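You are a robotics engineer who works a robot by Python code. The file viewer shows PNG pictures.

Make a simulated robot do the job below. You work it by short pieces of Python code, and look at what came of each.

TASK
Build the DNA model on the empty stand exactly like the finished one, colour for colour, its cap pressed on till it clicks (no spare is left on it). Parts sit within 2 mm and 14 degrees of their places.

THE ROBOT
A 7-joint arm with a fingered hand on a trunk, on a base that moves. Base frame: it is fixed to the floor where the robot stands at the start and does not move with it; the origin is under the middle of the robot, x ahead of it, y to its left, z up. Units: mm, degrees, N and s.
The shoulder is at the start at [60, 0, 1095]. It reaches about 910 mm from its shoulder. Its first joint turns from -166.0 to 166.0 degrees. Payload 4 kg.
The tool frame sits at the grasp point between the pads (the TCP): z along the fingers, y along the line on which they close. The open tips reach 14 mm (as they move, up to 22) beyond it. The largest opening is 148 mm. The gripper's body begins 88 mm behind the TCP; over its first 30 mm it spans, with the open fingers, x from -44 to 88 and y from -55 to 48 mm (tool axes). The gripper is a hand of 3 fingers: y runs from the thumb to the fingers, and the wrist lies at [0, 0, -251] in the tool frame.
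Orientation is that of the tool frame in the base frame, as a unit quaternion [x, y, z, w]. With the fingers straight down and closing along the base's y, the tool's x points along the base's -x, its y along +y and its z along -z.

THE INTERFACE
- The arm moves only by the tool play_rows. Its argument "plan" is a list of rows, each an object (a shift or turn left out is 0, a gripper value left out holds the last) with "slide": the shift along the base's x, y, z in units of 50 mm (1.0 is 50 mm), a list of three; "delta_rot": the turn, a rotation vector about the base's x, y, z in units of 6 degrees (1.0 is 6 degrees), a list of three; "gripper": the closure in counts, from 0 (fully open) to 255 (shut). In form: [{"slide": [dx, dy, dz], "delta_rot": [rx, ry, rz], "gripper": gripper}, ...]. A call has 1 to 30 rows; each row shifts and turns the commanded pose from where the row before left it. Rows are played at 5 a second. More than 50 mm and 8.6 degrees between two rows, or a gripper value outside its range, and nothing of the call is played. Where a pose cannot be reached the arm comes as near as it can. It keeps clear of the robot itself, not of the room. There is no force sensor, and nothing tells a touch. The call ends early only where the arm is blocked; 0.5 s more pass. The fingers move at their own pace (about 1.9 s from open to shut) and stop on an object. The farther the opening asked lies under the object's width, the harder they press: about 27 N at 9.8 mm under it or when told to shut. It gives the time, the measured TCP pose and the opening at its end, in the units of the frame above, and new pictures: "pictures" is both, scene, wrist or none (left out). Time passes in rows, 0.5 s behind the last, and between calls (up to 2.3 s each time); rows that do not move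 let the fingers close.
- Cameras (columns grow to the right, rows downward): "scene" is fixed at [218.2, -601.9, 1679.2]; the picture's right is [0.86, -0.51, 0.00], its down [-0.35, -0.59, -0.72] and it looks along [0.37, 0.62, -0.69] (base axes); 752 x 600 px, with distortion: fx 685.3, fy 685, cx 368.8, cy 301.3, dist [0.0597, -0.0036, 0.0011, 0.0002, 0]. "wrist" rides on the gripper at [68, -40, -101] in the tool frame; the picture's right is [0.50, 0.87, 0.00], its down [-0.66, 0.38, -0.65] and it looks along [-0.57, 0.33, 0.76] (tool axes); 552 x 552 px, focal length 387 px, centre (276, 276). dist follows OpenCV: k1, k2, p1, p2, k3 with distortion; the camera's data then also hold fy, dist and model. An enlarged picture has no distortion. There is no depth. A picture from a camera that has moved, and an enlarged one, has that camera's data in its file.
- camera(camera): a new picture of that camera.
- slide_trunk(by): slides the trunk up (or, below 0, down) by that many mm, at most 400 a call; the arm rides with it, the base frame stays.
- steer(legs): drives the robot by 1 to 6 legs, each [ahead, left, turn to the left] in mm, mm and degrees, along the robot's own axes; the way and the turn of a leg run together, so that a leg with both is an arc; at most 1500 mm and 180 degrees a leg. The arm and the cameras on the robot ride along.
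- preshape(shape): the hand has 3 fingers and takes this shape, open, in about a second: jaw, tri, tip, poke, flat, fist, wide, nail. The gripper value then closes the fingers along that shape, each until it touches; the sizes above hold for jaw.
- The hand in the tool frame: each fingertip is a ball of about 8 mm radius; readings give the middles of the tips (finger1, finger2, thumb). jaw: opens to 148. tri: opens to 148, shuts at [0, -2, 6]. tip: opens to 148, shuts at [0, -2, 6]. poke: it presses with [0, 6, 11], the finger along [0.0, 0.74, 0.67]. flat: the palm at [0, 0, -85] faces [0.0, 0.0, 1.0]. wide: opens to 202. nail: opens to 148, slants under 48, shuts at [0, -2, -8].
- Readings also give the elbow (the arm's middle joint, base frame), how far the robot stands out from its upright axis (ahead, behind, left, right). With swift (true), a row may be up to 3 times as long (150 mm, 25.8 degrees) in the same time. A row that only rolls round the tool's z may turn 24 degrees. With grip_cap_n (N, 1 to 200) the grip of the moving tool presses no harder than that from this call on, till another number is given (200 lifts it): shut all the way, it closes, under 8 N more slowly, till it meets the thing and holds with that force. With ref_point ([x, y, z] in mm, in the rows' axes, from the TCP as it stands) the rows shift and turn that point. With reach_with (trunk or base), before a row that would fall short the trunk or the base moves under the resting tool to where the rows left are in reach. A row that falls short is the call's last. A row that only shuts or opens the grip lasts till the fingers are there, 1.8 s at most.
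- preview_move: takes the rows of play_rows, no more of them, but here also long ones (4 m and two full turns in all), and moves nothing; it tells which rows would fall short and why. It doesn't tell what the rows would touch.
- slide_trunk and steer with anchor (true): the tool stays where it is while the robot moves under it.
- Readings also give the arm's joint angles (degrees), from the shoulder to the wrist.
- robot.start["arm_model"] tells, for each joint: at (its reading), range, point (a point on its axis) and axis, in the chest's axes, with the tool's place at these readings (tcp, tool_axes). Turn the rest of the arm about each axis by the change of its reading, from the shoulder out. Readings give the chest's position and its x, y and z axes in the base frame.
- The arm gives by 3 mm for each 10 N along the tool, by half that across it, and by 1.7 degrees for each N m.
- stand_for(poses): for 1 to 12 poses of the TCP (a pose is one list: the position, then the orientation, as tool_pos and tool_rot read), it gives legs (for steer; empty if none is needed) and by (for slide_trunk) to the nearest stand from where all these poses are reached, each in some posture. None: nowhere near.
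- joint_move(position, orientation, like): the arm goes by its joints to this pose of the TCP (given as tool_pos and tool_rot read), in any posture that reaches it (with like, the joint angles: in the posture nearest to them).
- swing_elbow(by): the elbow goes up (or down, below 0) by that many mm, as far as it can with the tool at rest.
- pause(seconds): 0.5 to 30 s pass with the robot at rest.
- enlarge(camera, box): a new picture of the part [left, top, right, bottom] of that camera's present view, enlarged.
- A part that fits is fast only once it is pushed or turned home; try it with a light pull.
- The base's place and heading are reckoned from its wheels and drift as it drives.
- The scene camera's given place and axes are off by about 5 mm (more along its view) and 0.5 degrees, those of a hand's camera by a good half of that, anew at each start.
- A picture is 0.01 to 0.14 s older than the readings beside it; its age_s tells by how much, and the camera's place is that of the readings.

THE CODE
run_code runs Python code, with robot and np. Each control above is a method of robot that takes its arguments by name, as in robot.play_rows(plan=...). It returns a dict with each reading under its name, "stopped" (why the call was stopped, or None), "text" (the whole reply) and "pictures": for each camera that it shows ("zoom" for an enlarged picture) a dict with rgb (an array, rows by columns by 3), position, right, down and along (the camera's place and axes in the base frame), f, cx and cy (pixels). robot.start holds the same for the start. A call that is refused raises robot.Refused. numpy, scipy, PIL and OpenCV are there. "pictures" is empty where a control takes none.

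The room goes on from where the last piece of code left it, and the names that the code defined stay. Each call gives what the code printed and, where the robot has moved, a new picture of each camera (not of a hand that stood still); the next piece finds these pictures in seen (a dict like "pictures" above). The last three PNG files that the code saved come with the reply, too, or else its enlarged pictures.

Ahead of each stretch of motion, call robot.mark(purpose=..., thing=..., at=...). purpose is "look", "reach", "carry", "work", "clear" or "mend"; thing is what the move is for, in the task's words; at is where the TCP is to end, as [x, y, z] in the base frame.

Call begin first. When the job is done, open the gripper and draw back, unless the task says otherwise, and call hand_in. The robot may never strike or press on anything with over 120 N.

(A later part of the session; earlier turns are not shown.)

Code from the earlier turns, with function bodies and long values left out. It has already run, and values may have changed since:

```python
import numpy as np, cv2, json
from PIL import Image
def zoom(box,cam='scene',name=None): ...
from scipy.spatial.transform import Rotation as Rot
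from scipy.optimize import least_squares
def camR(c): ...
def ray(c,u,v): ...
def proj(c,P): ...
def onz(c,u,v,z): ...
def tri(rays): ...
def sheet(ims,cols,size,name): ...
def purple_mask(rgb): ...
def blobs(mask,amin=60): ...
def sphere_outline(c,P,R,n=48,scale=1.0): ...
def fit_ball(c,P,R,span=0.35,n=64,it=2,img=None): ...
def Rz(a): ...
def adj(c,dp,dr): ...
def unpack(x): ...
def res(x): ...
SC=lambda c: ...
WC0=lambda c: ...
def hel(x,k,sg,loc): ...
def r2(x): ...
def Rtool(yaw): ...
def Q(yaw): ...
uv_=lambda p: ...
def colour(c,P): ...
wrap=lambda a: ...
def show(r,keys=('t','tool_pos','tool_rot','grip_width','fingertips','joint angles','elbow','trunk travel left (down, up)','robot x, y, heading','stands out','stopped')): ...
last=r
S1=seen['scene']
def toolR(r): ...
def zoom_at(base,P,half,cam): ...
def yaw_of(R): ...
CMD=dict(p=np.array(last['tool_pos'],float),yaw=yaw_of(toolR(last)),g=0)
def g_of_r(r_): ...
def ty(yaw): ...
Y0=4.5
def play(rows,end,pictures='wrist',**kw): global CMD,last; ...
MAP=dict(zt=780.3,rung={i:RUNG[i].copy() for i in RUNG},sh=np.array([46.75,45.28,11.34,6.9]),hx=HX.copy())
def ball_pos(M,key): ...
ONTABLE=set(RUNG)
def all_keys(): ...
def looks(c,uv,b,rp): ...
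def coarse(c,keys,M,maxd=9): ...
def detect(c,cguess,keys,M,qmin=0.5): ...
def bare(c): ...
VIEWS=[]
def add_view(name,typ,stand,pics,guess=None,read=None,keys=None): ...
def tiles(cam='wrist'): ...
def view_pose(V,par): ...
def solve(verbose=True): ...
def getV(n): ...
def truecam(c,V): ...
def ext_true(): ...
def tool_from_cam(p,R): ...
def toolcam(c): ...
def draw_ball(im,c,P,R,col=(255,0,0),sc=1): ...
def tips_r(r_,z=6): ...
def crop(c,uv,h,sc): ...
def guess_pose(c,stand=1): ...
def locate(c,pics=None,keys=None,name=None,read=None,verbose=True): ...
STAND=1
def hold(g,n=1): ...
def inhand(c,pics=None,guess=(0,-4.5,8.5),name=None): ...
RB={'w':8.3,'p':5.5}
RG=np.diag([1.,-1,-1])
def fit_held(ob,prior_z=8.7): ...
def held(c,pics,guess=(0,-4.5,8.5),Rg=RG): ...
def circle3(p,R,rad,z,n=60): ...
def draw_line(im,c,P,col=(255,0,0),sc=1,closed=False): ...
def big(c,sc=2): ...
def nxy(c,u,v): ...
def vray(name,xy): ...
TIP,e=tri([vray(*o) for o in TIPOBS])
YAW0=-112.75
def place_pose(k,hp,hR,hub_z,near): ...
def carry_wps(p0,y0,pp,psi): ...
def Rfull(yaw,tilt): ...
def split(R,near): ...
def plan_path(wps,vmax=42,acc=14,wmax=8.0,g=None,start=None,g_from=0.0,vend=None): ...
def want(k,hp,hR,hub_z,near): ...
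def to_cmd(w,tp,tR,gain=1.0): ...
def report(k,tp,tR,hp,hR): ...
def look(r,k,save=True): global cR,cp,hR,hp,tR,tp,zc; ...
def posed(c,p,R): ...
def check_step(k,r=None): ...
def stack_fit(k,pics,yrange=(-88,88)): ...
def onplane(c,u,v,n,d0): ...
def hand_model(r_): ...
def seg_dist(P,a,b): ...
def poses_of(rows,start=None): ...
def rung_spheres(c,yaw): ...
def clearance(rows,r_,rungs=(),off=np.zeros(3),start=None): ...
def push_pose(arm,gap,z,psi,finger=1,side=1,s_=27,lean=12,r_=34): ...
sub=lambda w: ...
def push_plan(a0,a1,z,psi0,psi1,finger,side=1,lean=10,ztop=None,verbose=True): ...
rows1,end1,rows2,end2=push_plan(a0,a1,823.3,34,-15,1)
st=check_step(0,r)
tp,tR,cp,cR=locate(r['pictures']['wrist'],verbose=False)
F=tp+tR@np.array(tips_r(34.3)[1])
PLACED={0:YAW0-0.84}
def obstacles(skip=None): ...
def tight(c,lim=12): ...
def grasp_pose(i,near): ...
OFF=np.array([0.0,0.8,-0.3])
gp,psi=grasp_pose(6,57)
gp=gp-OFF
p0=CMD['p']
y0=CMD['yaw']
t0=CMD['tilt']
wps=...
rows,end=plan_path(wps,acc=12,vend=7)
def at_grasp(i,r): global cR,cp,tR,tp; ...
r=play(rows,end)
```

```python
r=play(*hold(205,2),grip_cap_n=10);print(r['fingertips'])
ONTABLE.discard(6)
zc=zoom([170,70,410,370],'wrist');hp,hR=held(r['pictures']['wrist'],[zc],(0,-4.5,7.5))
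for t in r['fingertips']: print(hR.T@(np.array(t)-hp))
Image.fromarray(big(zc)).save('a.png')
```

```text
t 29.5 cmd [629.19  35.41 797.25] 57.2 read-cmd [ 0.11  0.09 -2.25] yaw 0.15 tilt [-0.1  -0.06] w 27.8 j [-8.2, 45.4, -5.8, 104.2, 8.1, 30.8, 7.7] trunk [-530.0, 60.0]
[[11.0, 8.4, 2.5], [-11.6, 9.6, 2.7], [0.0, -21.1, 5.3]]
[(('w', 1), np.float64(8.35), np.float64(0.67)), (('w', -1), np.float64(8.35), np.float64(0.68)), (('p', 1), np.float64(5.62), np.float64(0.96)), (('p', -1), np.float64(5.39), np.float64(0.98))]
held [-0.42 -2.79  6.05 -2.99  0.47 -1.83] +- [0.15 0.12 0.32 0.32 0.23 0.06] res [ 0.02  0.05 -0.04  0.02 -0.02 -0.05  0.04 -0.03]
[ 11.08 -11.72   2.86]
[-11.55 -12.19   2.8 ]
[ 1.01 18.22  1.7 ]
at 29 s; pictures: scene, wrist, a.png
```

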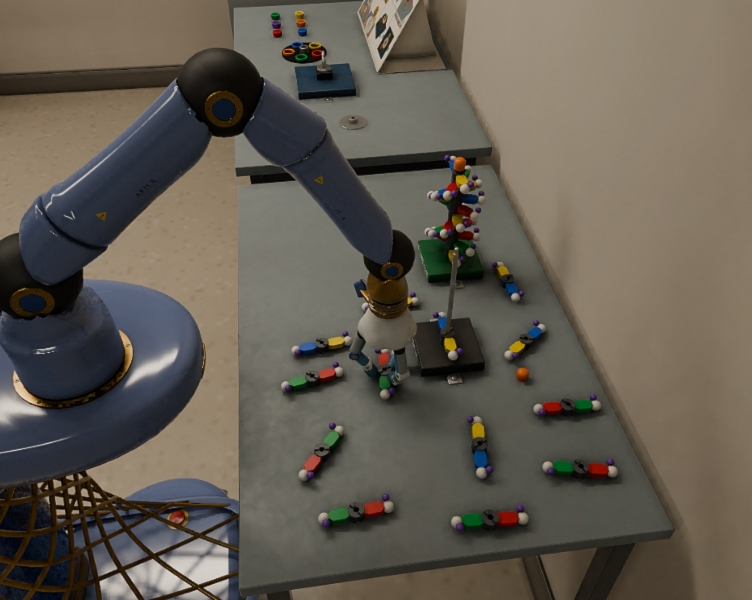

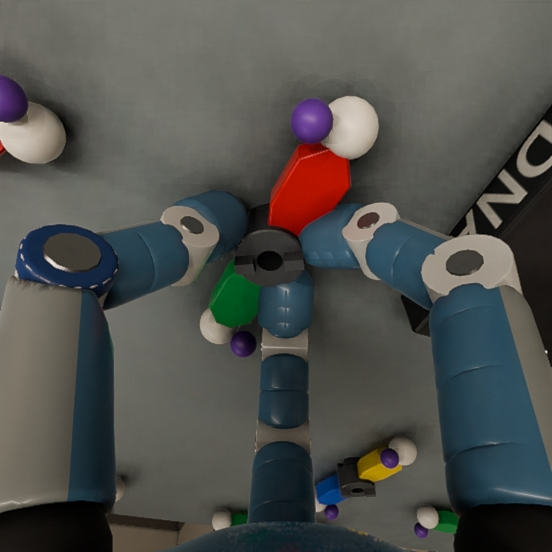

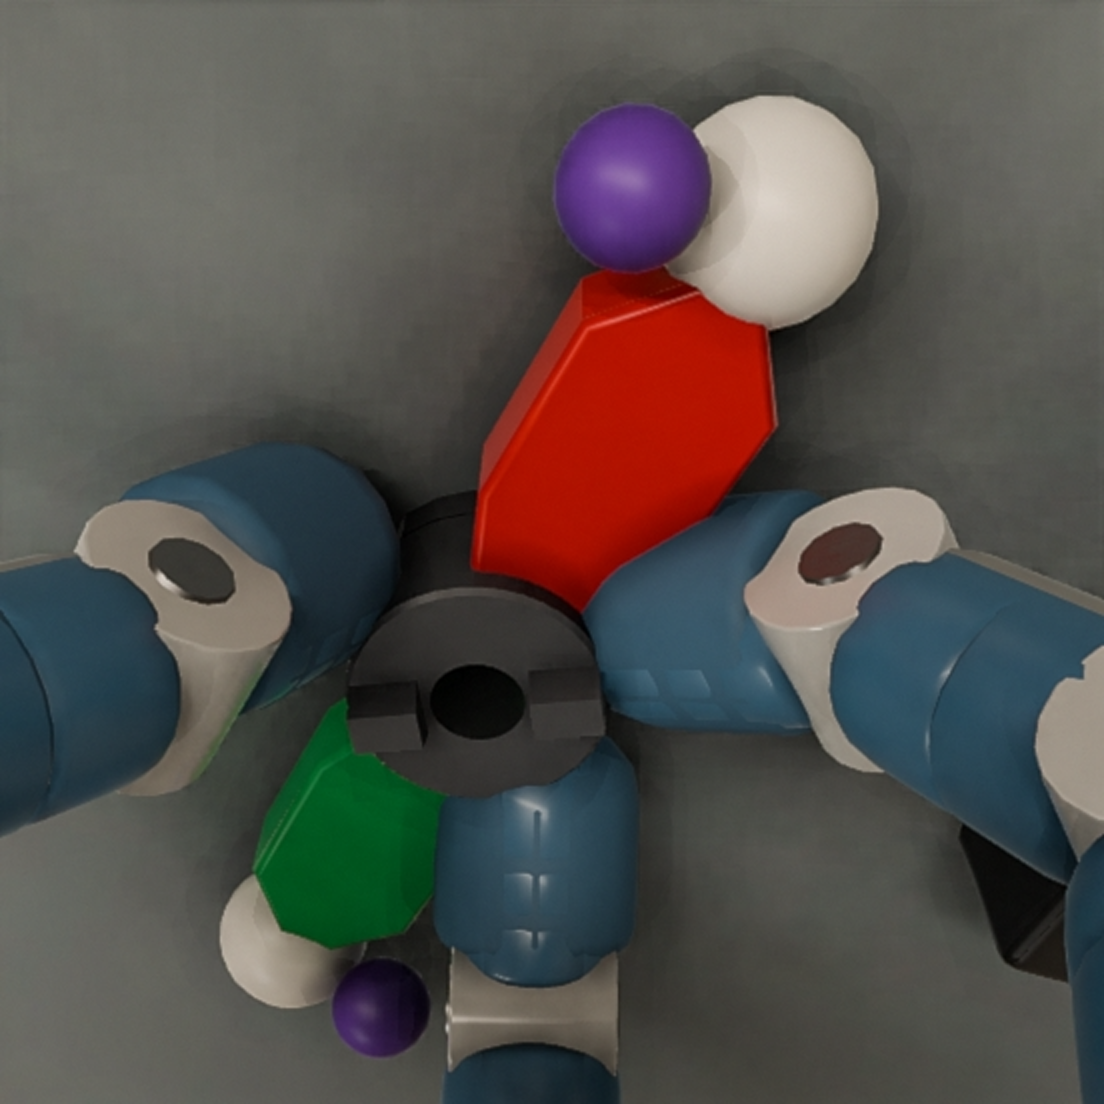

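```python
def want(k,hp,hR,hub_z,near,dyaw=0.0):
    best=None
    for a in (0,180):
        Rt=Rz(YAW0+36*k+a+dyaw)@hR.T;y,t=split(Rt,near)
        if best is None or abs(y-near)<abs(best[1]-near): best=(np.array([TIP[0],TIP[1],hub_z])-Rt@hp,y,t)
    return best
def carry_wps(w):
    p0,y0,t0=CMD['p'],CMD['yaw'],CMD['tilt'];pp,psi,t1=w
    d=pp-p0;L=np.linalg.norm(d[:2]);u=d[:2]/L
    a=np.r_[p0[:2],p0[2]+45]
    b=np.r_[p0[:2]+u*max(0,min(L*0.45,L-120)),pp[2]-25]
    c=np.r_[pp[:2]-u*55,pp[2]+16]
    e=np.r_[pp[:2]-u*3,pp[2]+11]
    m=lambda f:(y0+f*(psi-y0),t0+f*(t1-t0))
    return [(a,*m(0.04)),(b,*m(0.65)),(c,*m(0.92)),(e,*m(1)),(pp,*m(1))]
def held_clear(rows,hp,hR):
    """least gap between the carried rung and the rod, the stack or the finished model"""
    S,sr=rung_spheres(np.zeros(3),0);S=hp+S@hR.T;o=[]
    for p,R in poses_of(rows):
        X=p+OFF+S@R.T
        d=min((seg_dist(X[1:],np.r_[TIP[:2],800],TIP-[0,0,4])-sr[1:]-4).min(),(seg_dist(X,np.r_[MAP['hx'][:2],800],np.r_[MAP['hx'][:2],990])-sr-58).min())
        if PLACED: d=min(d,(np.maximum(np.linalg.norm(X[:,:2]-TIP[:2],axis=1)-55,X[:,2]-(MAP['hx'][2]+17*max(PLACED)+12.5))-sr).min())
        o.append(d)
    return round(float(min(o)),1)
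LOCS=lambda s:{('w',1):(s[0],0,0),('w',-1):(-s[0],0,0),('p',1):(s[1],s[2],s[3]),('p',-1):(-s[1],-s[2],s[3])}
def look(r,k,save=True):
    """held rung and hand, from the wrist picture and the scene camera together"""
    global hp,hR,tp,tR,cp,cR,zc
    c=r['pictures']['wrist'];zc=zoom([170,70,410,370],'wrist');hp,hR=held(c,[zc],hp,hR)
    tp,tR,cp,cR=locate(c,tiles());H=tp+tR@hp;Rw=tR@hR
    zs=truecam(zoom_at(S1,H,48,'scene'),getV('S'));ob=[]
    for pc,sig in ((zs,0.15),(posed(zc,cp,cR),0.08)):
        for (b,sg),loc in LOCS(MAP['sh']).items():
            P=H+Rw@np.array(loc);uv=proj(pc,P)[0];D=(P-pc['position'])@pc['along'];rp=RB[b]*pc['f']/D
            if not(rp<uv[0]<pc['rgb'].shape[1]-rp and rp<uv[1]<pc['rgb'].shape[0]-rp) or not looks(pc,uv,b,rp): continue
            uv2,rr,q=fit_ball(pc,P,RB[b],span=0.22,n=96)
            if q>0.45 and abs(rr/RB[b]-1)<0.07 and np.linalg.norm(uv2-uv)*D/pc['f']<1.5: ob.append((pc,np.array(loc),uv2,D,sig))
    ps=lambda x:(H+x[:3],Rot.from_rotvec(np.radians(x[3:])).as_matrix()@Rw)
    def f(x):
        p,R=ps(x);return np.r_[np.concatenate([(proj(pc,p+R@loc)[0]-uv)*D/pc['f']/sig for pc,loc,uv,D,sig in ob]),x[:3]/1.0,x[3:]/1.0]
    x=least_squares(f,np.zeros(6),loss='soft_l1').x;H,Rw=ps(x);hp=tR.T@(H-tp);hR=tR.T@Rw
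    print('joint',sum(o[4]>0.1 for o in ob),'scene balls, shift',x,'in hand',hp);report(k,tp,tR,hp,hR)
    if save:
        im=zs['rgb'].copy();draw_line(im,zs,circle3(H,Rw,4.3,8.5))
        Image.fromarray(np.hstack([im,cv2.resize(zc['rgb'],(im.shape[0],im.shape[0]))])).save('a.png')
DY=-0.6
w=want(1,hp,hR,TIP[2]+8.5+5,103,DY);w=(w[0]-[0.3,1.2,-0.6],w[1],w[2]);print(w)
rows,end=plan_path(carry_wps(w),acc=12,vend=6);print(len(rows),tight(clearance(rows,20,obstacles(),OFF),20),held_clear(rows,hp,hR))
robot.mark(purpose='carry',thing='rung 2 (green-red)',at=[float(w[0][0]),float(w[0][1]),936.0])
r=play(rows,end);look(r,1);print(r['fingertips'])
```

```text
(array([ 751.4 ,   31.73, 1032.  ]), np.float64(100.82110119180874), array([-1.07,  2.83]))
13 {'rod': (12.7, 'f270', 12), 'table': (3.6, 'f30', 0)} 13.7
t 32.6 cmd [ 751.4    31.73 1032.  ] 100.8 read-cmd [-1.7   0.67  0.1 ] yaw -0.09 tilt [-2.88 -1.33] w 26.4 j [-7.4, 45.2, 1.3, 55.6, -3.0, 81.7, -24.0] trunk [-530.0, 60.0]
[]
Traceback (most recent call last):
  File "code42", line 30, in look
    c=r['pictures']['wrist'];zc=zoom([170,70,410,370],'wrist');hp,hR=held(c,[zc],hp,hR)
                                                                     ~~~~^^^^^^^^^^^^^^
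  File "code25", line 32, in held
    return fit_held(ob)
  File "code25", line 9, in fit_held
    s=least_squares(f,[0,-4.5,prior_z,0,0,0]);sd=np.sqrt(np.diag(np.linalg.pinv(s.jac.T@s.jac)))
  File "code25", line 7, in f
    p,R=pose(x);q=(p+L@R.T-ep)@eR.T
                     ~^~~~
ValueError: matmul: Input operand 1 has a mismatch in its core dimension 0, with gufunc signature (n?,k),(k,m?)->(n?,m?) (size 3 is different from 0)
at 33 s; pictures: scene, wrist, 213_zoom.png
```

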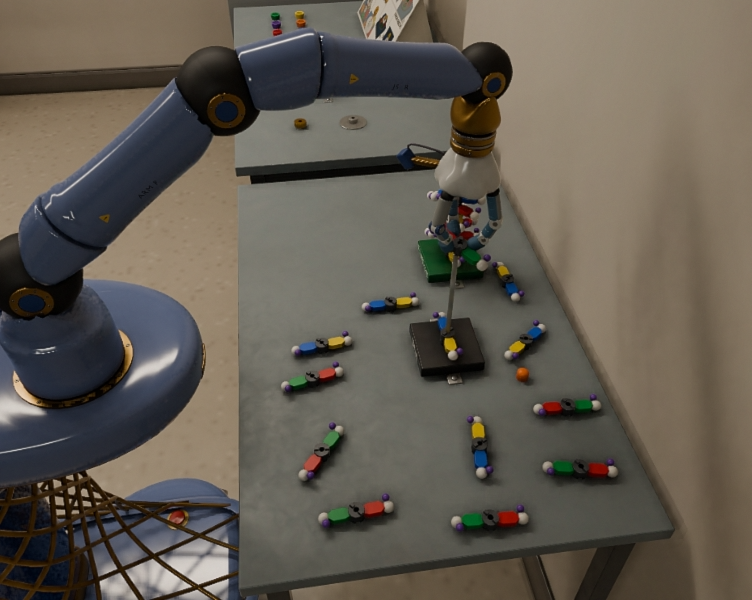

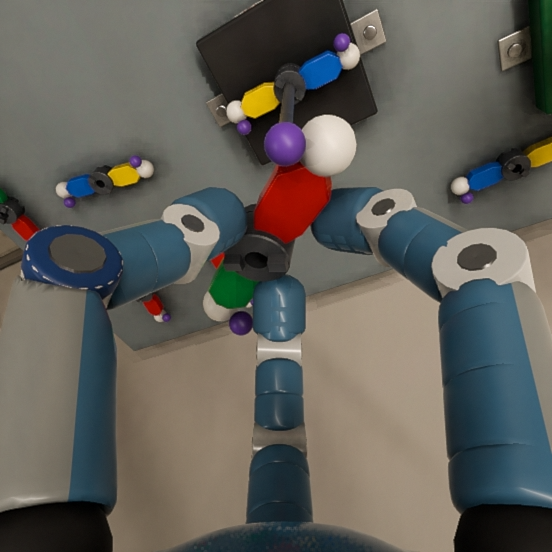

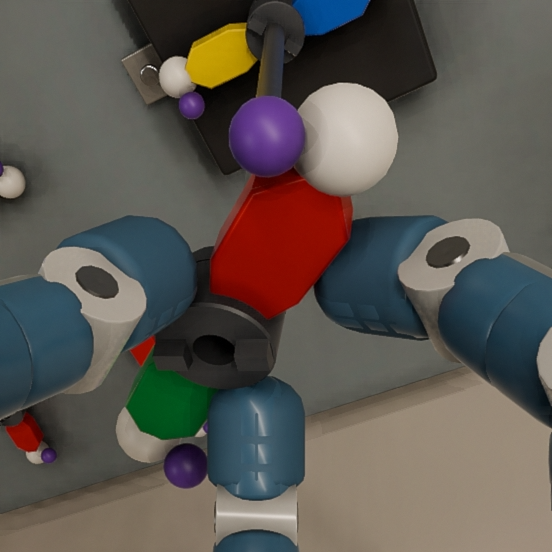

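```python
print(last['fingertips'],last['grip_width'])
c=last['pictures']['wrist'];tp,tR,cp,cR=locate(c,tiles())
zs=truecam(zoom_at(S1,tp,48,'scene'),getV('S'));zw=posed(zc,cp,cR)
Image.fromarray(np.hstack([zs['rgb'],cv2.resize(zc['rgb'],(599,599))])).save('a.png')
print(blobs(purple_mask(zs['rgb'])))
```

```text
[[18.0, 10.6, 6.3], [-18.3, 12.3, 6.7], [0.4, -21.1, 6.0]] 26.4
7 balls rms 0.08 true [ 750.97   33.19 1032.17] true-cmd [-0.44  1.46  0.17] yaw 100.68 tilt [-2.79 -1.4 ]
[(622.6785888671875, 469.8571472167969, 16.83909797668457, 0.8503449106522034), (421.3807678222656, 438.5409240722656, 17.83036994934082, 0.7679355679871661), (575.5, 429.29998779296875, 22.740808486938477, 0.896189189317453), (230.17391967773438, 281.0869445800781, 36.04106140136719, 0.20890525762338352), (509.43182373046875, 257.8636474609375, 16.93650245666504, 0.7756750889136628), (447.20001220703125, 216.8000030517578, 18.085439682006836, 0.91430010300099), (520.7692260742188, 132.0, 18.15688133239746, 0.850635543058145), (276.5, 47.5, 19.039531707763672, 0.5347550508015438), (227.0, 43.0, 17.720144271850586, 0.31374461014108007)]
at 33 s; pictures: a.png
```

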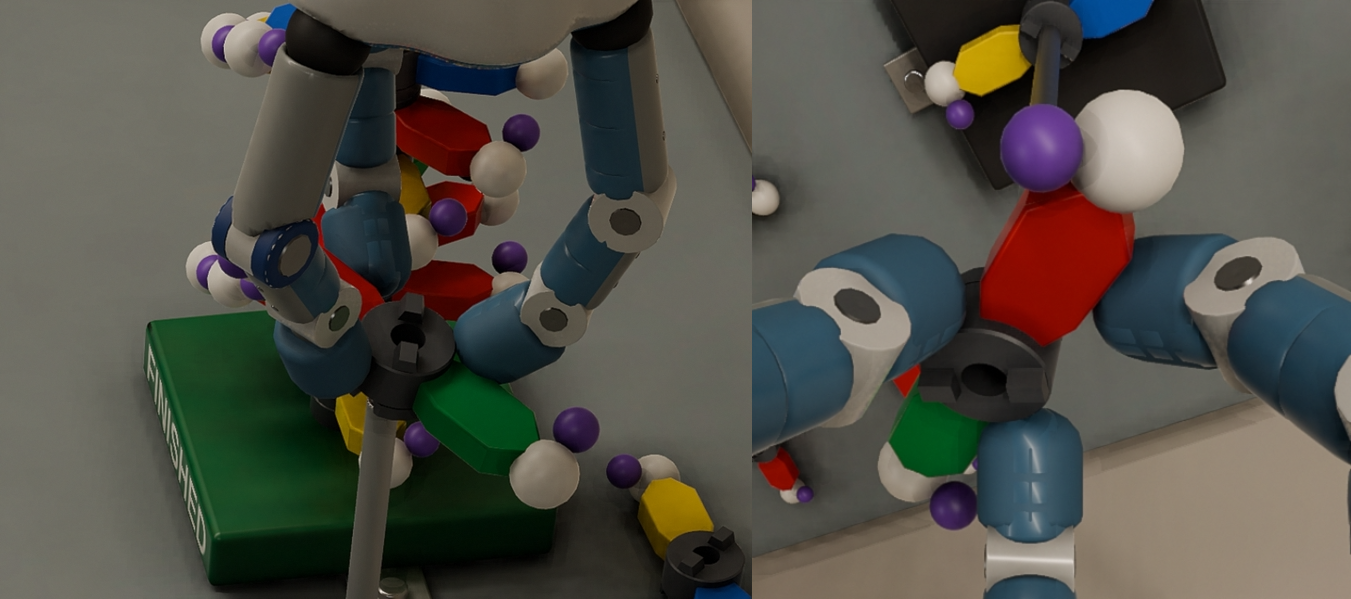

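```python
def fit_manual(pts,H0,R0_):
    ps=lambda x:(H0+x[:3],Rot.from_rotvec(np.radians(x[3:])).as_matrix()@R0_)
    def f(x):
        p,R=ps(x);return np.concatenate([(proj(c,p+R@np.array(loc))[0]-uv)*((p-c['position'])@c['along'])/c['f'] for c,loc,uv in pts])
    s=least_squares(f,np.zeros(6));print('res',np.round(f(s.x),1));return ps(s.x)
L=LOCS(MAP['sh'])
pts=[(zw,L['p',1],(267,136)),(zw,L['w',1],(345,138)),(zw,L['p',-1],(185,466)),(zw,(0,0,8.5),(213,350)),(zs,L['p',-1],(575.5,429.3)),(zs,L['w',-1],(544,474)),(zs,(0,0,8.5),(408,335))]
H,Rw=fit_manual(pts,tp+tR@hp,tR@hR);hp=tR.T@(H-tp);hR=tR.T@Rw
print(hp,np.degrees(Rot.from_matrix(hR@RG).as_rotvec()));report(1,tp,tR,hp,hR)
for t in last['fingertips']: print(hR.T@(np.array(t)-hp))
im=zs['rgb'].copy();draw_line(im,zs,circle3(H,Rw,4.3,8.5));draw_line(im,zs,circle3(H,Rw,11.7,-8.5));draw_line(im,zs,circle3(TIP,np.eye(3),1.2,0),(0,255,0))
Image.fromarray(cv2.resize(im[250:550,250:650],None,fx=3,fy=3,interpolation=cv2.INTER_CUBIC)).save('a.png')
```

```text
res [ 0.3  0.1 -0.4  0.4  0.   0.1  0.3 -0.1 -0.1 -0.2 -0.2 -0.2 -0.3  0.5]
[-6.12 -3.85 13.41] [-4.13 11.49 -3.58]
hub bottom - tip [-1.26 -4.16 -1.28] rung tilt [  1.19 -10.64] yaw err 0.86
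[ 23.98 -16.26   1.15]
[-11.71 -15.93   7.95]
[ 9.03 16.24  7.05]
at 33 s; pictures: a.png
```

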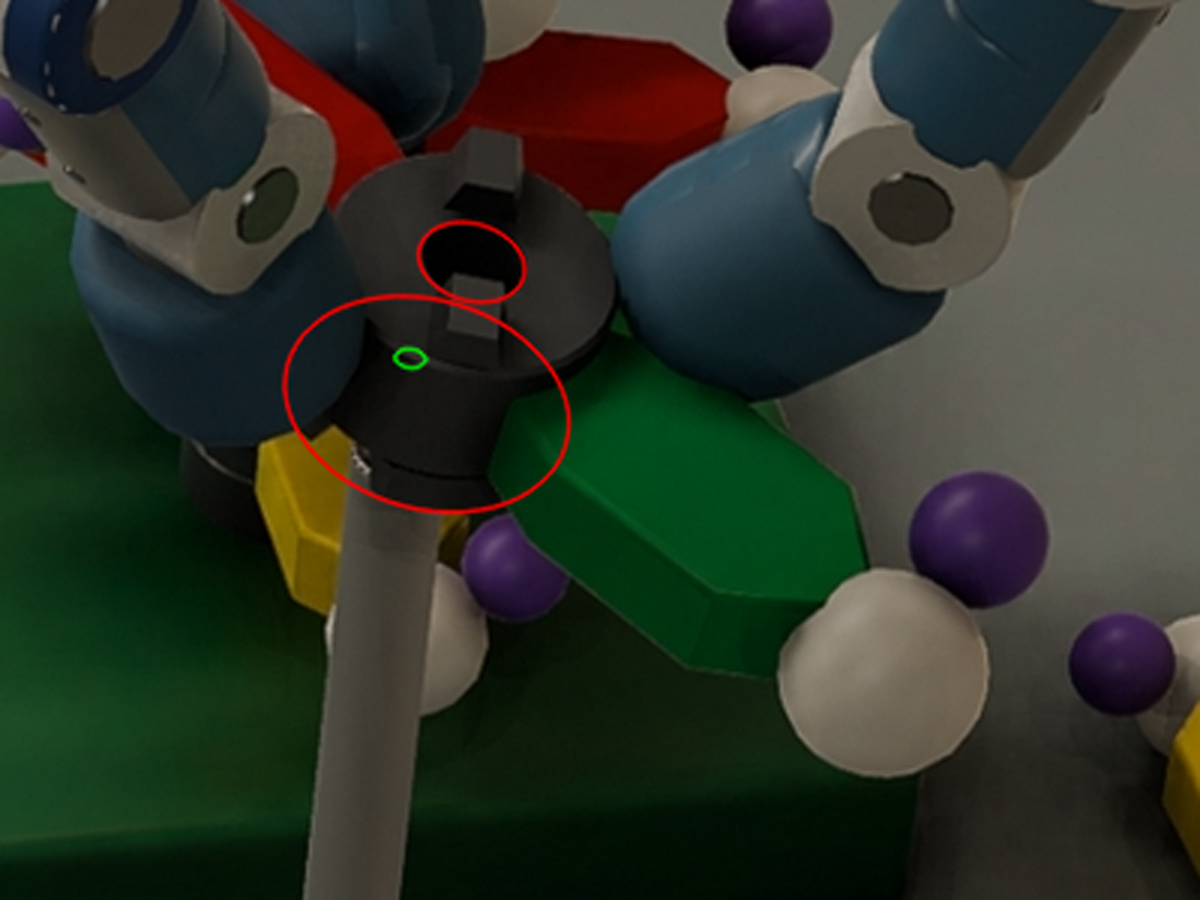

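```python
def cmd_for(Hb,Rw):
    """command that puts the held rung's bottom centre at Hb with axes Rw"""
    Rt=Rw@hR.T;y,t=split(Rt,CMD['yaw']);return to_cmd((Hb+8.5*Rw[:,2]-Rt@hp,y,t),tp,tR)
Rl=Rz(YAW0+36+180+DY);dr=Rot.from_matrix(Rl@Rw.T).as_rotvec();print(np.degrees(dr))
Rm=lambda f:Rot.from_rotvec(f*dr).as_matrix()@Rw
wps=[cmd_for(TIP+[0,-0.3,-1.3],Rm(0.3)),cmd_for(TIP+[0,0,-3],Rm(0.75)),cmd_for(TIP+[0,0,-7],Rm(1))]
rows,end=plan_path(wps,vmax=4,wmax=2.2,acc=2,vend=2);print(len(rows),wps)
robot.mark(purpose='mend',thing='rung 2 (green-red): level it on the rod tip',at=[float(v) for v in end['p']])
r=play(rows,end);print(r['fingertips'])
def held(c,pics,guess=(0,-4.5,8.5),Rg=RG):
    locs=LOCS(MAP['sh']);pg=np.array(guess,float);tc=toolcam(c);ep,eR=ext_true()
    bl=[b for b in blobs(purple_mask(c['rgb']),100)];pp=[]
    for sg in (1,-1):
        P=pg+Rg@np.array(locs['p',sg]);uv=proj(tc,P)[0];rp=5.5*c['f']/((P-ep)@eR[2])
        cand=[b for b in bl if 0.75<b[2]/rp<1.3 and np.hypot(b[0]-uv[0],b[1]-uv[1])<50]
        if cand: b=min(cand,key=lambda b:np.hypot(b[0]-uv[0],b[1]-uv[1]));pp.append((np.array(locs['p',sg]),np.array(b[:2])))
    if pp:
        ps=lambda x:(pg+x[:3],Rot.from_rotvec(np.radians(x[3:])).as_matrix()@Rg)
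        x=least_squares(lambda x:np.r_[np.concatenate([(proj(tc,ps(x)[0]+ps(x)[1]@l)[0]-uv) for l,uv in pp]),x[:3]/1.5,x[3:]/3],np.zeros(6)).x;pg,Rg=ps(x)
    ob=[]
    for (b,sg),loc in locs.items():
        P=pg+Rg@np.array(loc);best=None
        for pc in pics:
            tc=toolcam(pc);uv=proj(tc,P)[0];rp=RB[b]*pc['f']/((P-tc['position'])@tc['along'])
            if not(rp*1.1<uv[0]<552-rp*1.1 and rp*1.1<uv[1]<552-rp*1.1): continue
            uv2,rr,q=fit_ball(tc,P,RB[b],span=0.3,it=3,n=96)
            if q>0.3 and abs(rr/RB[b]-1)<0.1 and (best is None or q>best[3]): best=(np.array(loc),np.array([(uv2[0]-pc['cx'])/pc['f'],(uv2[1]-pc['cy'])/pc['f']]),rr,q,(b,sg))
        if best: ob.append(best)
    if len(ob)<3: print('only',len(ob),'balls of the held rung');
    if not ob: return pg,Rg
    Lc=np.array([o[0] for o in ob]);xy=np.array([o[1] for o in ob])
    ps=lambda x:(pg+x[:3],Rot.from_rotvec(np.radians(x[3:])).as_matrix()@Rg)
    def f(x):
        p,R=ps(x);q=(p+Lc@R.T-ep)@eR.T;return np.r_[((q[:,:2]/q[:,2:]-xy)*q[:,2:]/0.05).ravel(),x[:3]/2,x[3:]/4]
    s=least_squares(f,np.zeros(6));p,R=ps(s.x)
    print('held',len(ob),p,np.degrees(Rot.from_matrix(R@RG).as_rotvec()),'max res',round(float(np.abs(f(s.x)[:-6]).max()*0.05),2));return p,R
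look(r,1)
```

```text
[-10.73  -1.07  -1.32]
7 [(array([ 752.58,   36.76, 1031.66]), np.float64(100.34633431326455), array([-4.27,  2.53])), (array([ 752.49,   38.78, 1029.36]), np.float64(99.62720036529345), array([-9.08,  2.13])), (array([ 752.44,   39.72, 1024.96]), np.float64(99.22573512089019), array([-11.75,   1.94]))]
t 34.4 cmd [ 752.44   39.72 1024.96] 99.2 read-cmd [-0.54 -0.92 -0.36] yaw 0.21 tilt [ -1.98 -11.79] w 26.4 j [-14.7, 42.4, -2.9, 62.9, -10.5, 74.9, -16.0] trunk [-530.0, 60.0]
[[18.0, 10.6, 6.3], [-18.0, 10.8, 5.9], [0.4, -21.1, 6.0]]
held 4 [-5.79 -3.78 13.12] [-6.72 11.6  -4.14] max res 0.03
9 balls rms 1.04 true [ 752.29   41.08 1024.56] true-cmd [-0.15  1.36 -0.4 ] yaw 99.34 tilt [ -1.88 -11.97]
joint 3 scene balls, shift [ 0.19 -0.33 -0.35 -0.34  0.23 -0.01] in hand [-6.07 -3.63 13.53]
hub bottom - tip [ 0.81  0.01 -7.7 ] rung tilt [-2.22 -0.28] yaw err 0.1
at 34 s; pictures: scene, wrist, a.png
```

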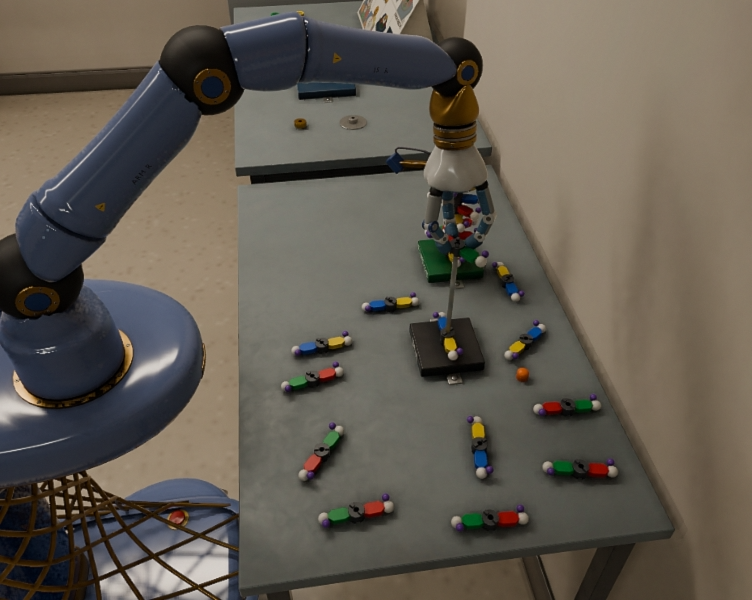

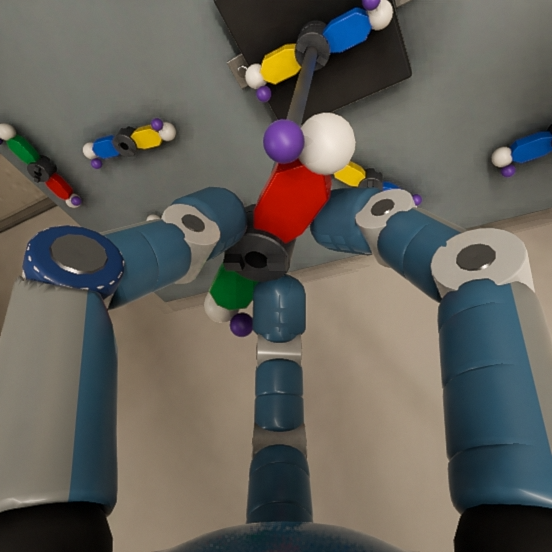

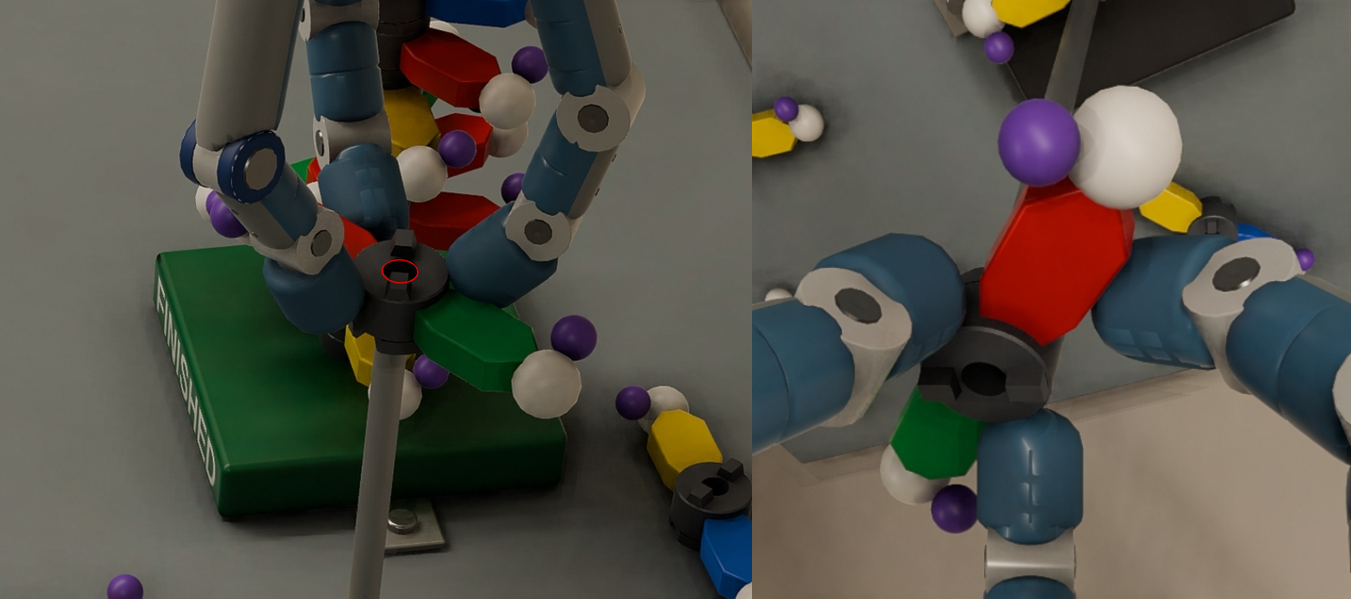

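```python
def locate(c,pics=None,keys=None,name=None,read=None,verbose=True):
    """true pose of the hand from the balls that one wrist picture shows"""
    g=guess_pose(c,STAND);keys=keys or all_keys();g=coarse(g,keys,MAP,4);ob={}
    for pc in (pics or [c]):
        cg=dict(pc);cg.update(bare(g))
        for key,xy,q,rr in detect(pc,cg,keys,MAP):
            if key not in ob or q>ob[key][1]: ob[key]=(xy,q,rr)
    g0=guess_pose(c,STAND);p0,R0_=g0['position'],camR(g0)
    def pose(x): return p0+x[:3],R0_@Rot.from_rotvec(np.radians(x[3:])).as_matrix().T
    while True:
        PP=np.array([ball_pos(MAP,k) for k in ob]).reshape(-1,3);xy=np.array([o[0] for o in ob.values()]).reshape(-1,2)
        def f(x):
            p,R=pose(x);q=(PP-p)@R.T;return np.r_[((q[:,:2]/q[:,2:]-xy)*q[:,2:]/0.1).ravel(),x[:3]/0.8,x[3:]/0.12]
        s=least_squares(f,np.zeros(6),loss='soft_l1');e=np.linalg.norm(f(s.x)[:-6].reshape(-1,2),axis=1)*0.1
        if len(e) and e.max()>0.45: ob.pop(list(ob)[int(e.argmax())])
        else: break
    p,R=pose(s.x);tp,tR=tool_from_cam(p,R)
    if name: VIEWS[:]=[v for v in VIEWS if v['name']!=name]+[dict(name=name,type='wrist',stand=STAND,cam=bare(c),obs=ob,read=read)]
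    if verbose: print(len(ob),'balls rms',round(float(np.sqrt(np.mean(e**2))),2) if len(ob) else None,'true',tp,'true-cmd',tp-CMD['p'],'yaw',round(yaw_of(tR),2),'tilt',np.degrees(tR[:2,2]))
    return tp,tR,p,R
look(last,1,False)
wps=[cmd_for(TIP+[0,0,-9.5],Rl),cmd_for(TIP+[0,0,-22],Rl)]
rows,end=plan_path(wps,vmax=4,wmax=2,acc=2,vend=4);print(len(rows))
robot.mark(purpose='carry',thing='rung 2 (green-red)',at=[float(end['p'][0]),float(end['p'][1]),934.0])
r=play(rows,end);print(r['fingertips']);look(r,1)
```

```text
held 4 [-5.92 -3.72 13.31] [-6.67 11.46 -4.14] max res 0.02
8 balls rms 0.12 true [ 752.62   40.8  1024.63] true-cmd [ 0.17  1.08 -0.33] yaw 99.35 tilt [ -1.95 -11.91]
joint 2 scene balls, shift [-0.01 -0.01 -0.03 -0.02  0.09 -0.02] in hand [-5.92 -3.73 13.34]
hub bottom - tip [ 1.01 -0.06 -7.48] rung tilt [-2.27 -0.52] yaw err 0.09
5
t 35.9 cmd [ 752.34   39.91 1010.23] 98.8 read-cmd [-0.04  0.69 -0.23] yaw 0.76 tilt [ -4.3 -12.2] w 26.4 j [-15.2, 45.3, -3.2, 60.5, -11.0, 76.9, -15.5] trunk [-530.0, 60.0]
[[18.0, 10.6, 6.3], [-18.0, 10.8, 5.9], [0.4, -21.1, 6.0]]
held 4 [-5.21 -3.98 13.55] [-3.54 13.54 -4.68] max res 0.08
9 balls rms 0.11 true [ 752.97   40.99 1009.74] true-cmd [ 0.63  1.08 -0.49] yaw 99.51 tilt [ -4.39 -12.34]
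joint 2 scene balls, shift [ 0.24 -0.31 -0.5   0.18 -0.86  0.01] in hand [-5.44 -3.73 14.09]
hub bottom - tip [ -0.05   0.54 -22.97] rung tilt [ 2.69 -1.71] yaw err -0.15
at 36 s; pictures: scene, wrist, a.png
```

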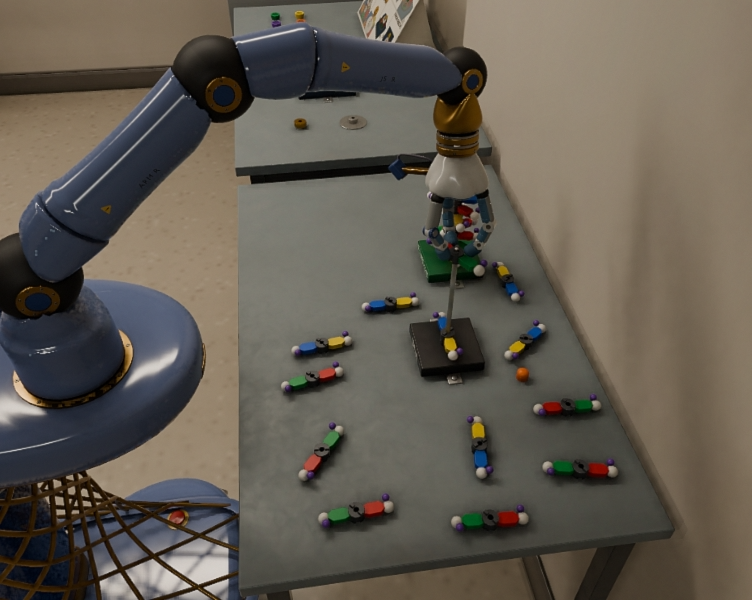

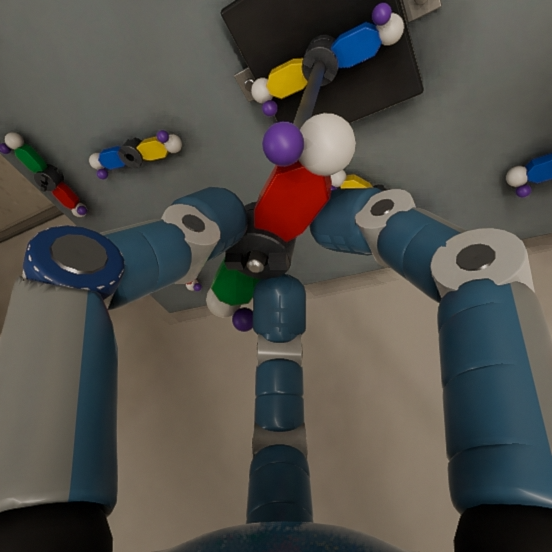

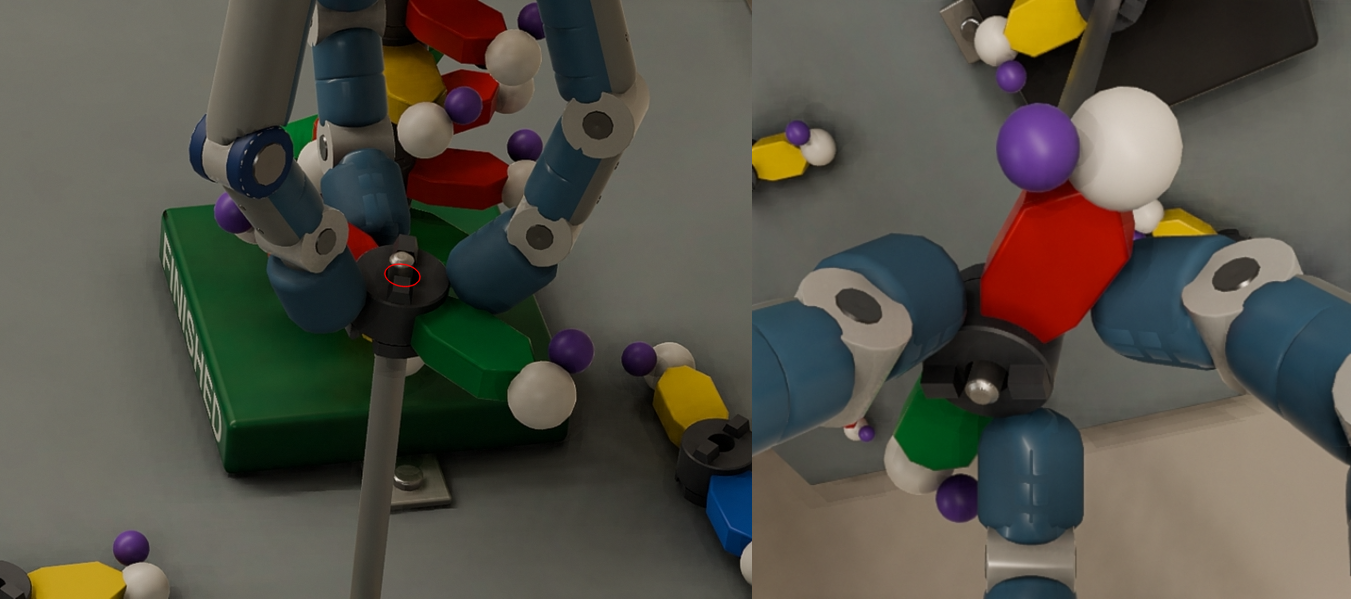

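```python
Rw=tR@hR;dr=Rot.from_matrix(Rl@Rw.T).as_rotvec();Rh=Rot.from_rotvec(dr*[0.4,0.4,1]).as_matrix()@Rw
Hb=TIP+[0,0,-98]
def cmd_axis(Hc,Rw):
    Rt=Rw@hR.T;y,t=split(Rt,CMD['yaw']);return to_cmd((Hc-Rt@hp,y,t),tp,tR)
w=cmd_axis(TIP+[0,0,-89],Rh)
rows,end=plan_path([w],vmax=16,acc=6,vend=6);print(len(rows),tight(clearance(rows,21,obstacles(),tp-CMD['p'])))
r=play(rows,end);print(r['fingertips']);look(r,1)
```

```text
7 {'rod': (5.7, 'f270', 0)}
t 37.7 cmd [751.84  39.73 935.67] 98.1 read-cmd [0.36 0.57 0.63] yaw 0.72 tilt [ -3.49 -13.07] w 26.4 j [-15.9, 48.4, -3.8, 68.4, -11.8, 65.1, -11.9] trunk [-530.0, 60.0]
[[18.0, 10.6, 6.3], [-18.0, 10.8, 5.9], [0.4, -21.1, 6.0]]
held 4 [-4.18 -3.97 11.81] [-8.42 14.02 -4.76] max res 0.45
6 balls rms 0.11 true [752.59  40.87 936.19] true-cmd [0.75 1.14 0.52] yaw 98.7 tilt [ -3.42 -12.96]
joint 0 scene balls, shift [ 0.17 -0.66 -0.81 -1.39  2.66  0.09] in hand [-4.67 -3.82 12.74]
hub bottom - tip [ -0.07   1.22 -95.35] rung tilt [ 0.43 -0.86] yaw err -0.09
at 38 s; pictures: scene, wrist, a.png
```

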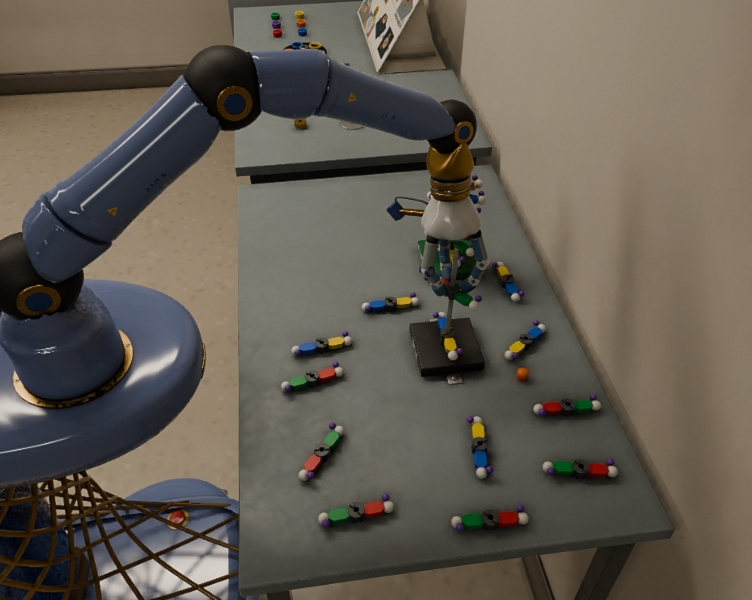

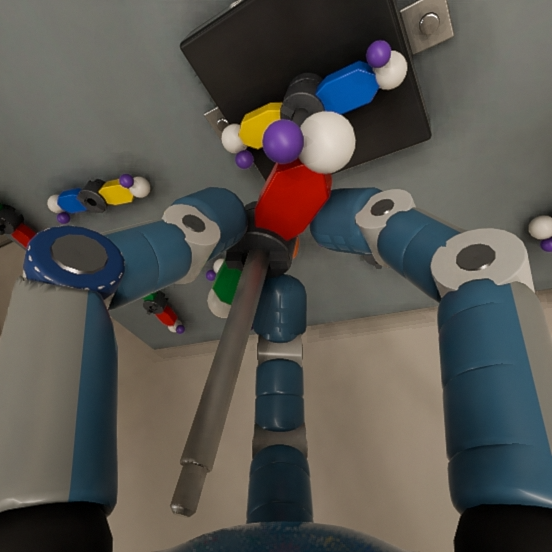

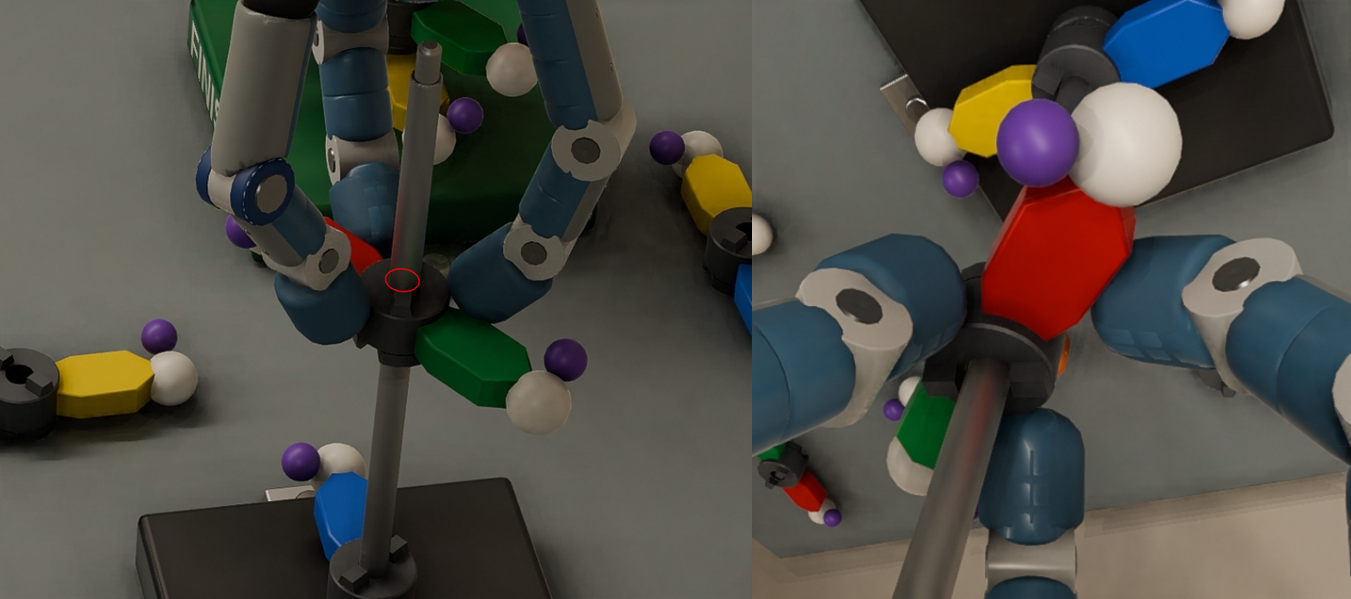

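```python
robot.mark(purpose='clear',thing='rung 2 (green-red)',at=[float(v) for v in CMD['p']])
rows=[{},{},{'gripper':int(g_of_r(34))},{}]
r=play(rows,dict(CMD,g=g_of_r(34)),grip_cap_n=1);print(r['fingertips'])
st=check_step(1,r)
```

```text
t 39.3 cmd [751.84  39.73 935.67] 98.1 read-cmd [0.46 0.67 0.33] yaw 0.72 tilt [ -3.49 -13.07] w 52.9 j [-15.9, 48.4, -3.8, 68.4, -11.8, 65.1, -11.9] trunk [-530.0, 60.0]
[[29.5, 17.4, 6.1], [-29.1, 17.7, 5.5], [-0.5, -35.4, 6.5]]
9 balls rms 0.14 true [752.8   40.93 935.41] true-cmd [ 0.96  1.2  -0.26] yaw 98.72 tilt [ -3.4  -13.03]
step 1: 6 balls, dz -0.63 mm, dyaw 0.69 deg, dxy [0.69 0.75] rms 0.09
at 39 s; pictures: scene, wrist, a.png
```

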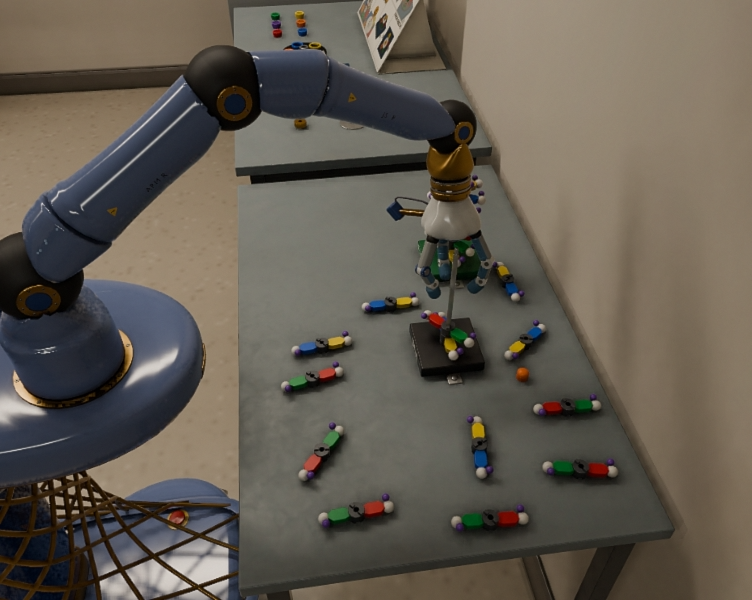

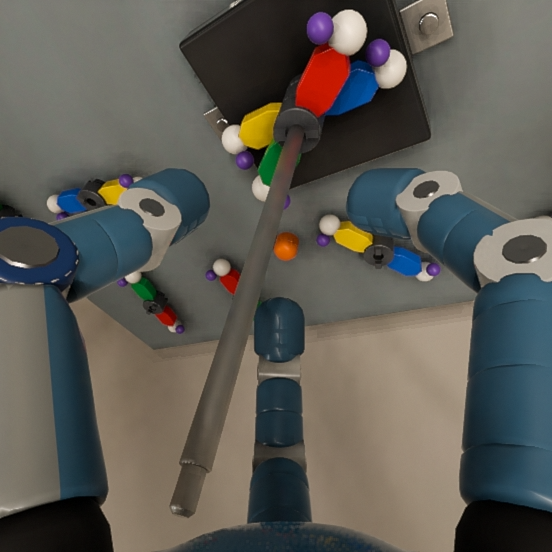

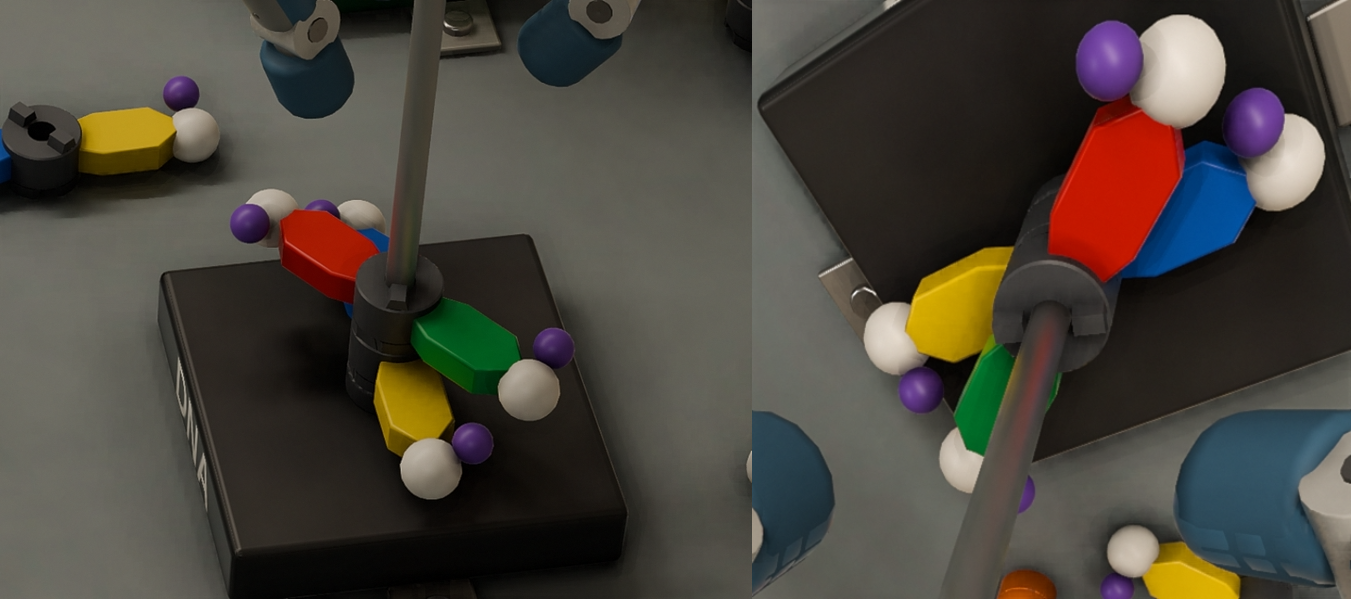

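```python
PLACED[1]=YAW0+36+st[1]
def path_len(rows): return sum(np.linalg.norm(r_['slide'])*50 for r_ in rows if 'slide' in r_)
def reach_plan(gp,psi,r_=34,skip=None,final=40):
    """from the release pose round the rod to a grasp pose: the shortest of a few ways that clears everything"""
    p0,y0,t0=CMD['p'],CMD['yaw'],CMD['tilt'];cands=[]
    u=(gp-p0)[:2];L=np.linalg.norm(u);u/=L
    def tail(pa,ya):
        d=(gp-pa)[:2];mid=np.r_[pa[:2]+d*0.6,max(gp[2]+final+35,gp[2]+(pa[2]-gp[2])*0.55)]
        return [(mid,ya+0.75*(psi-ya)),(gp+[0,0,final],psi),(gp,psi)]
    for az in (90,210,330):
        for fy in (0,0.15,0.3):
            for up in (5,25):
                ya=y0+fy*(psi-y0);a=np.radians(0.5*(y0+ya)-az);pa=np.r_[TIP[:2]-OFF[:2]-80*np.array([np.cos(a),np.sin(a)]),p0[2]+up]
                cands.append([(pa,ya,t0*0.4)]+tail(pa,ya))
    zt_=max(TIP[2]+30,p0[2]+25)
    pa=np.r_[p0[:2]+u*4,zt_-8];pb=np.r_[p0[:2]+u*45,zt_+6];pc=np.r_[p0[:2]+u*min(115,L*0.8),zt_-12]
    cands.append([(pa,y0+0.1*(psi-y0),t0*0.5),(pb,y0+0.3*(psi-y0),t0*0.2),(pc,y0+0.55*(psi-y0))]+tail(pc,y0+0.55*(psi-y0))[1:])
    out=[]
    for w in cands:
        rows,end=plan_path(w,acc=12,vend=7);out.append((path_len(rows)+12*len(rows),rows,end))
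    for cost,rows,end in sorted(out,key=lambda o:o[0]):
        c=clearance(rows,r_,obstacles(skip),OFF);c0=clearance([{}],r_,obstacles(skip),OFF)
        if all(v[0]>=min(7,c0[k][0]-1.5) for k,v in c.items() if k!='table'): print(len(rows),'rows',round(path_len(rows)),'mm',tight(c,15));return rows,end
    raise RuntimeError('no clear way')
OFF=np.array([0.0,1.0,-0.5])
gp,psi=grasp_pose(13,150);gp=gp-OFF
rows,end=reach_plan(gp,psi,skip=13)
robot.mark(purpose='reach',thing='rung 3 (red-green)',at=[float(v) for v in gp])
r=play(rows,end,grip_cap_n=8);at_grasp(13,r)
```

```text
15 rows 438 mm {'rod': (9.7, 'f150', 1), 'table': (0.6, 'f30', 14)}
t 42.7 cmd [ 612.79 -261.62  797.45] 153.1 read-cmd [-1.49  0.32  0.15] yaw 0.2 tilt [0.05 0.22] w 52.9 j [30.0, 66.4, 11.7, 58.5, -12.7, 56.3, -103.5] trunk [-530.0, 60.0]
8 balls rms 0.06 true [ 611.82 -259.33  796.8 ] true-cmd [-0.97  2.29 -0.65] yaw 153.23 tilt [0.06 0.19]
hub in tool [-1.44 -5.24  7.93] yaw 0.14
at 43 s; pictures: scene, wrist, 272_zoom.png, 273_zoom.png, 274_zoom.png
```

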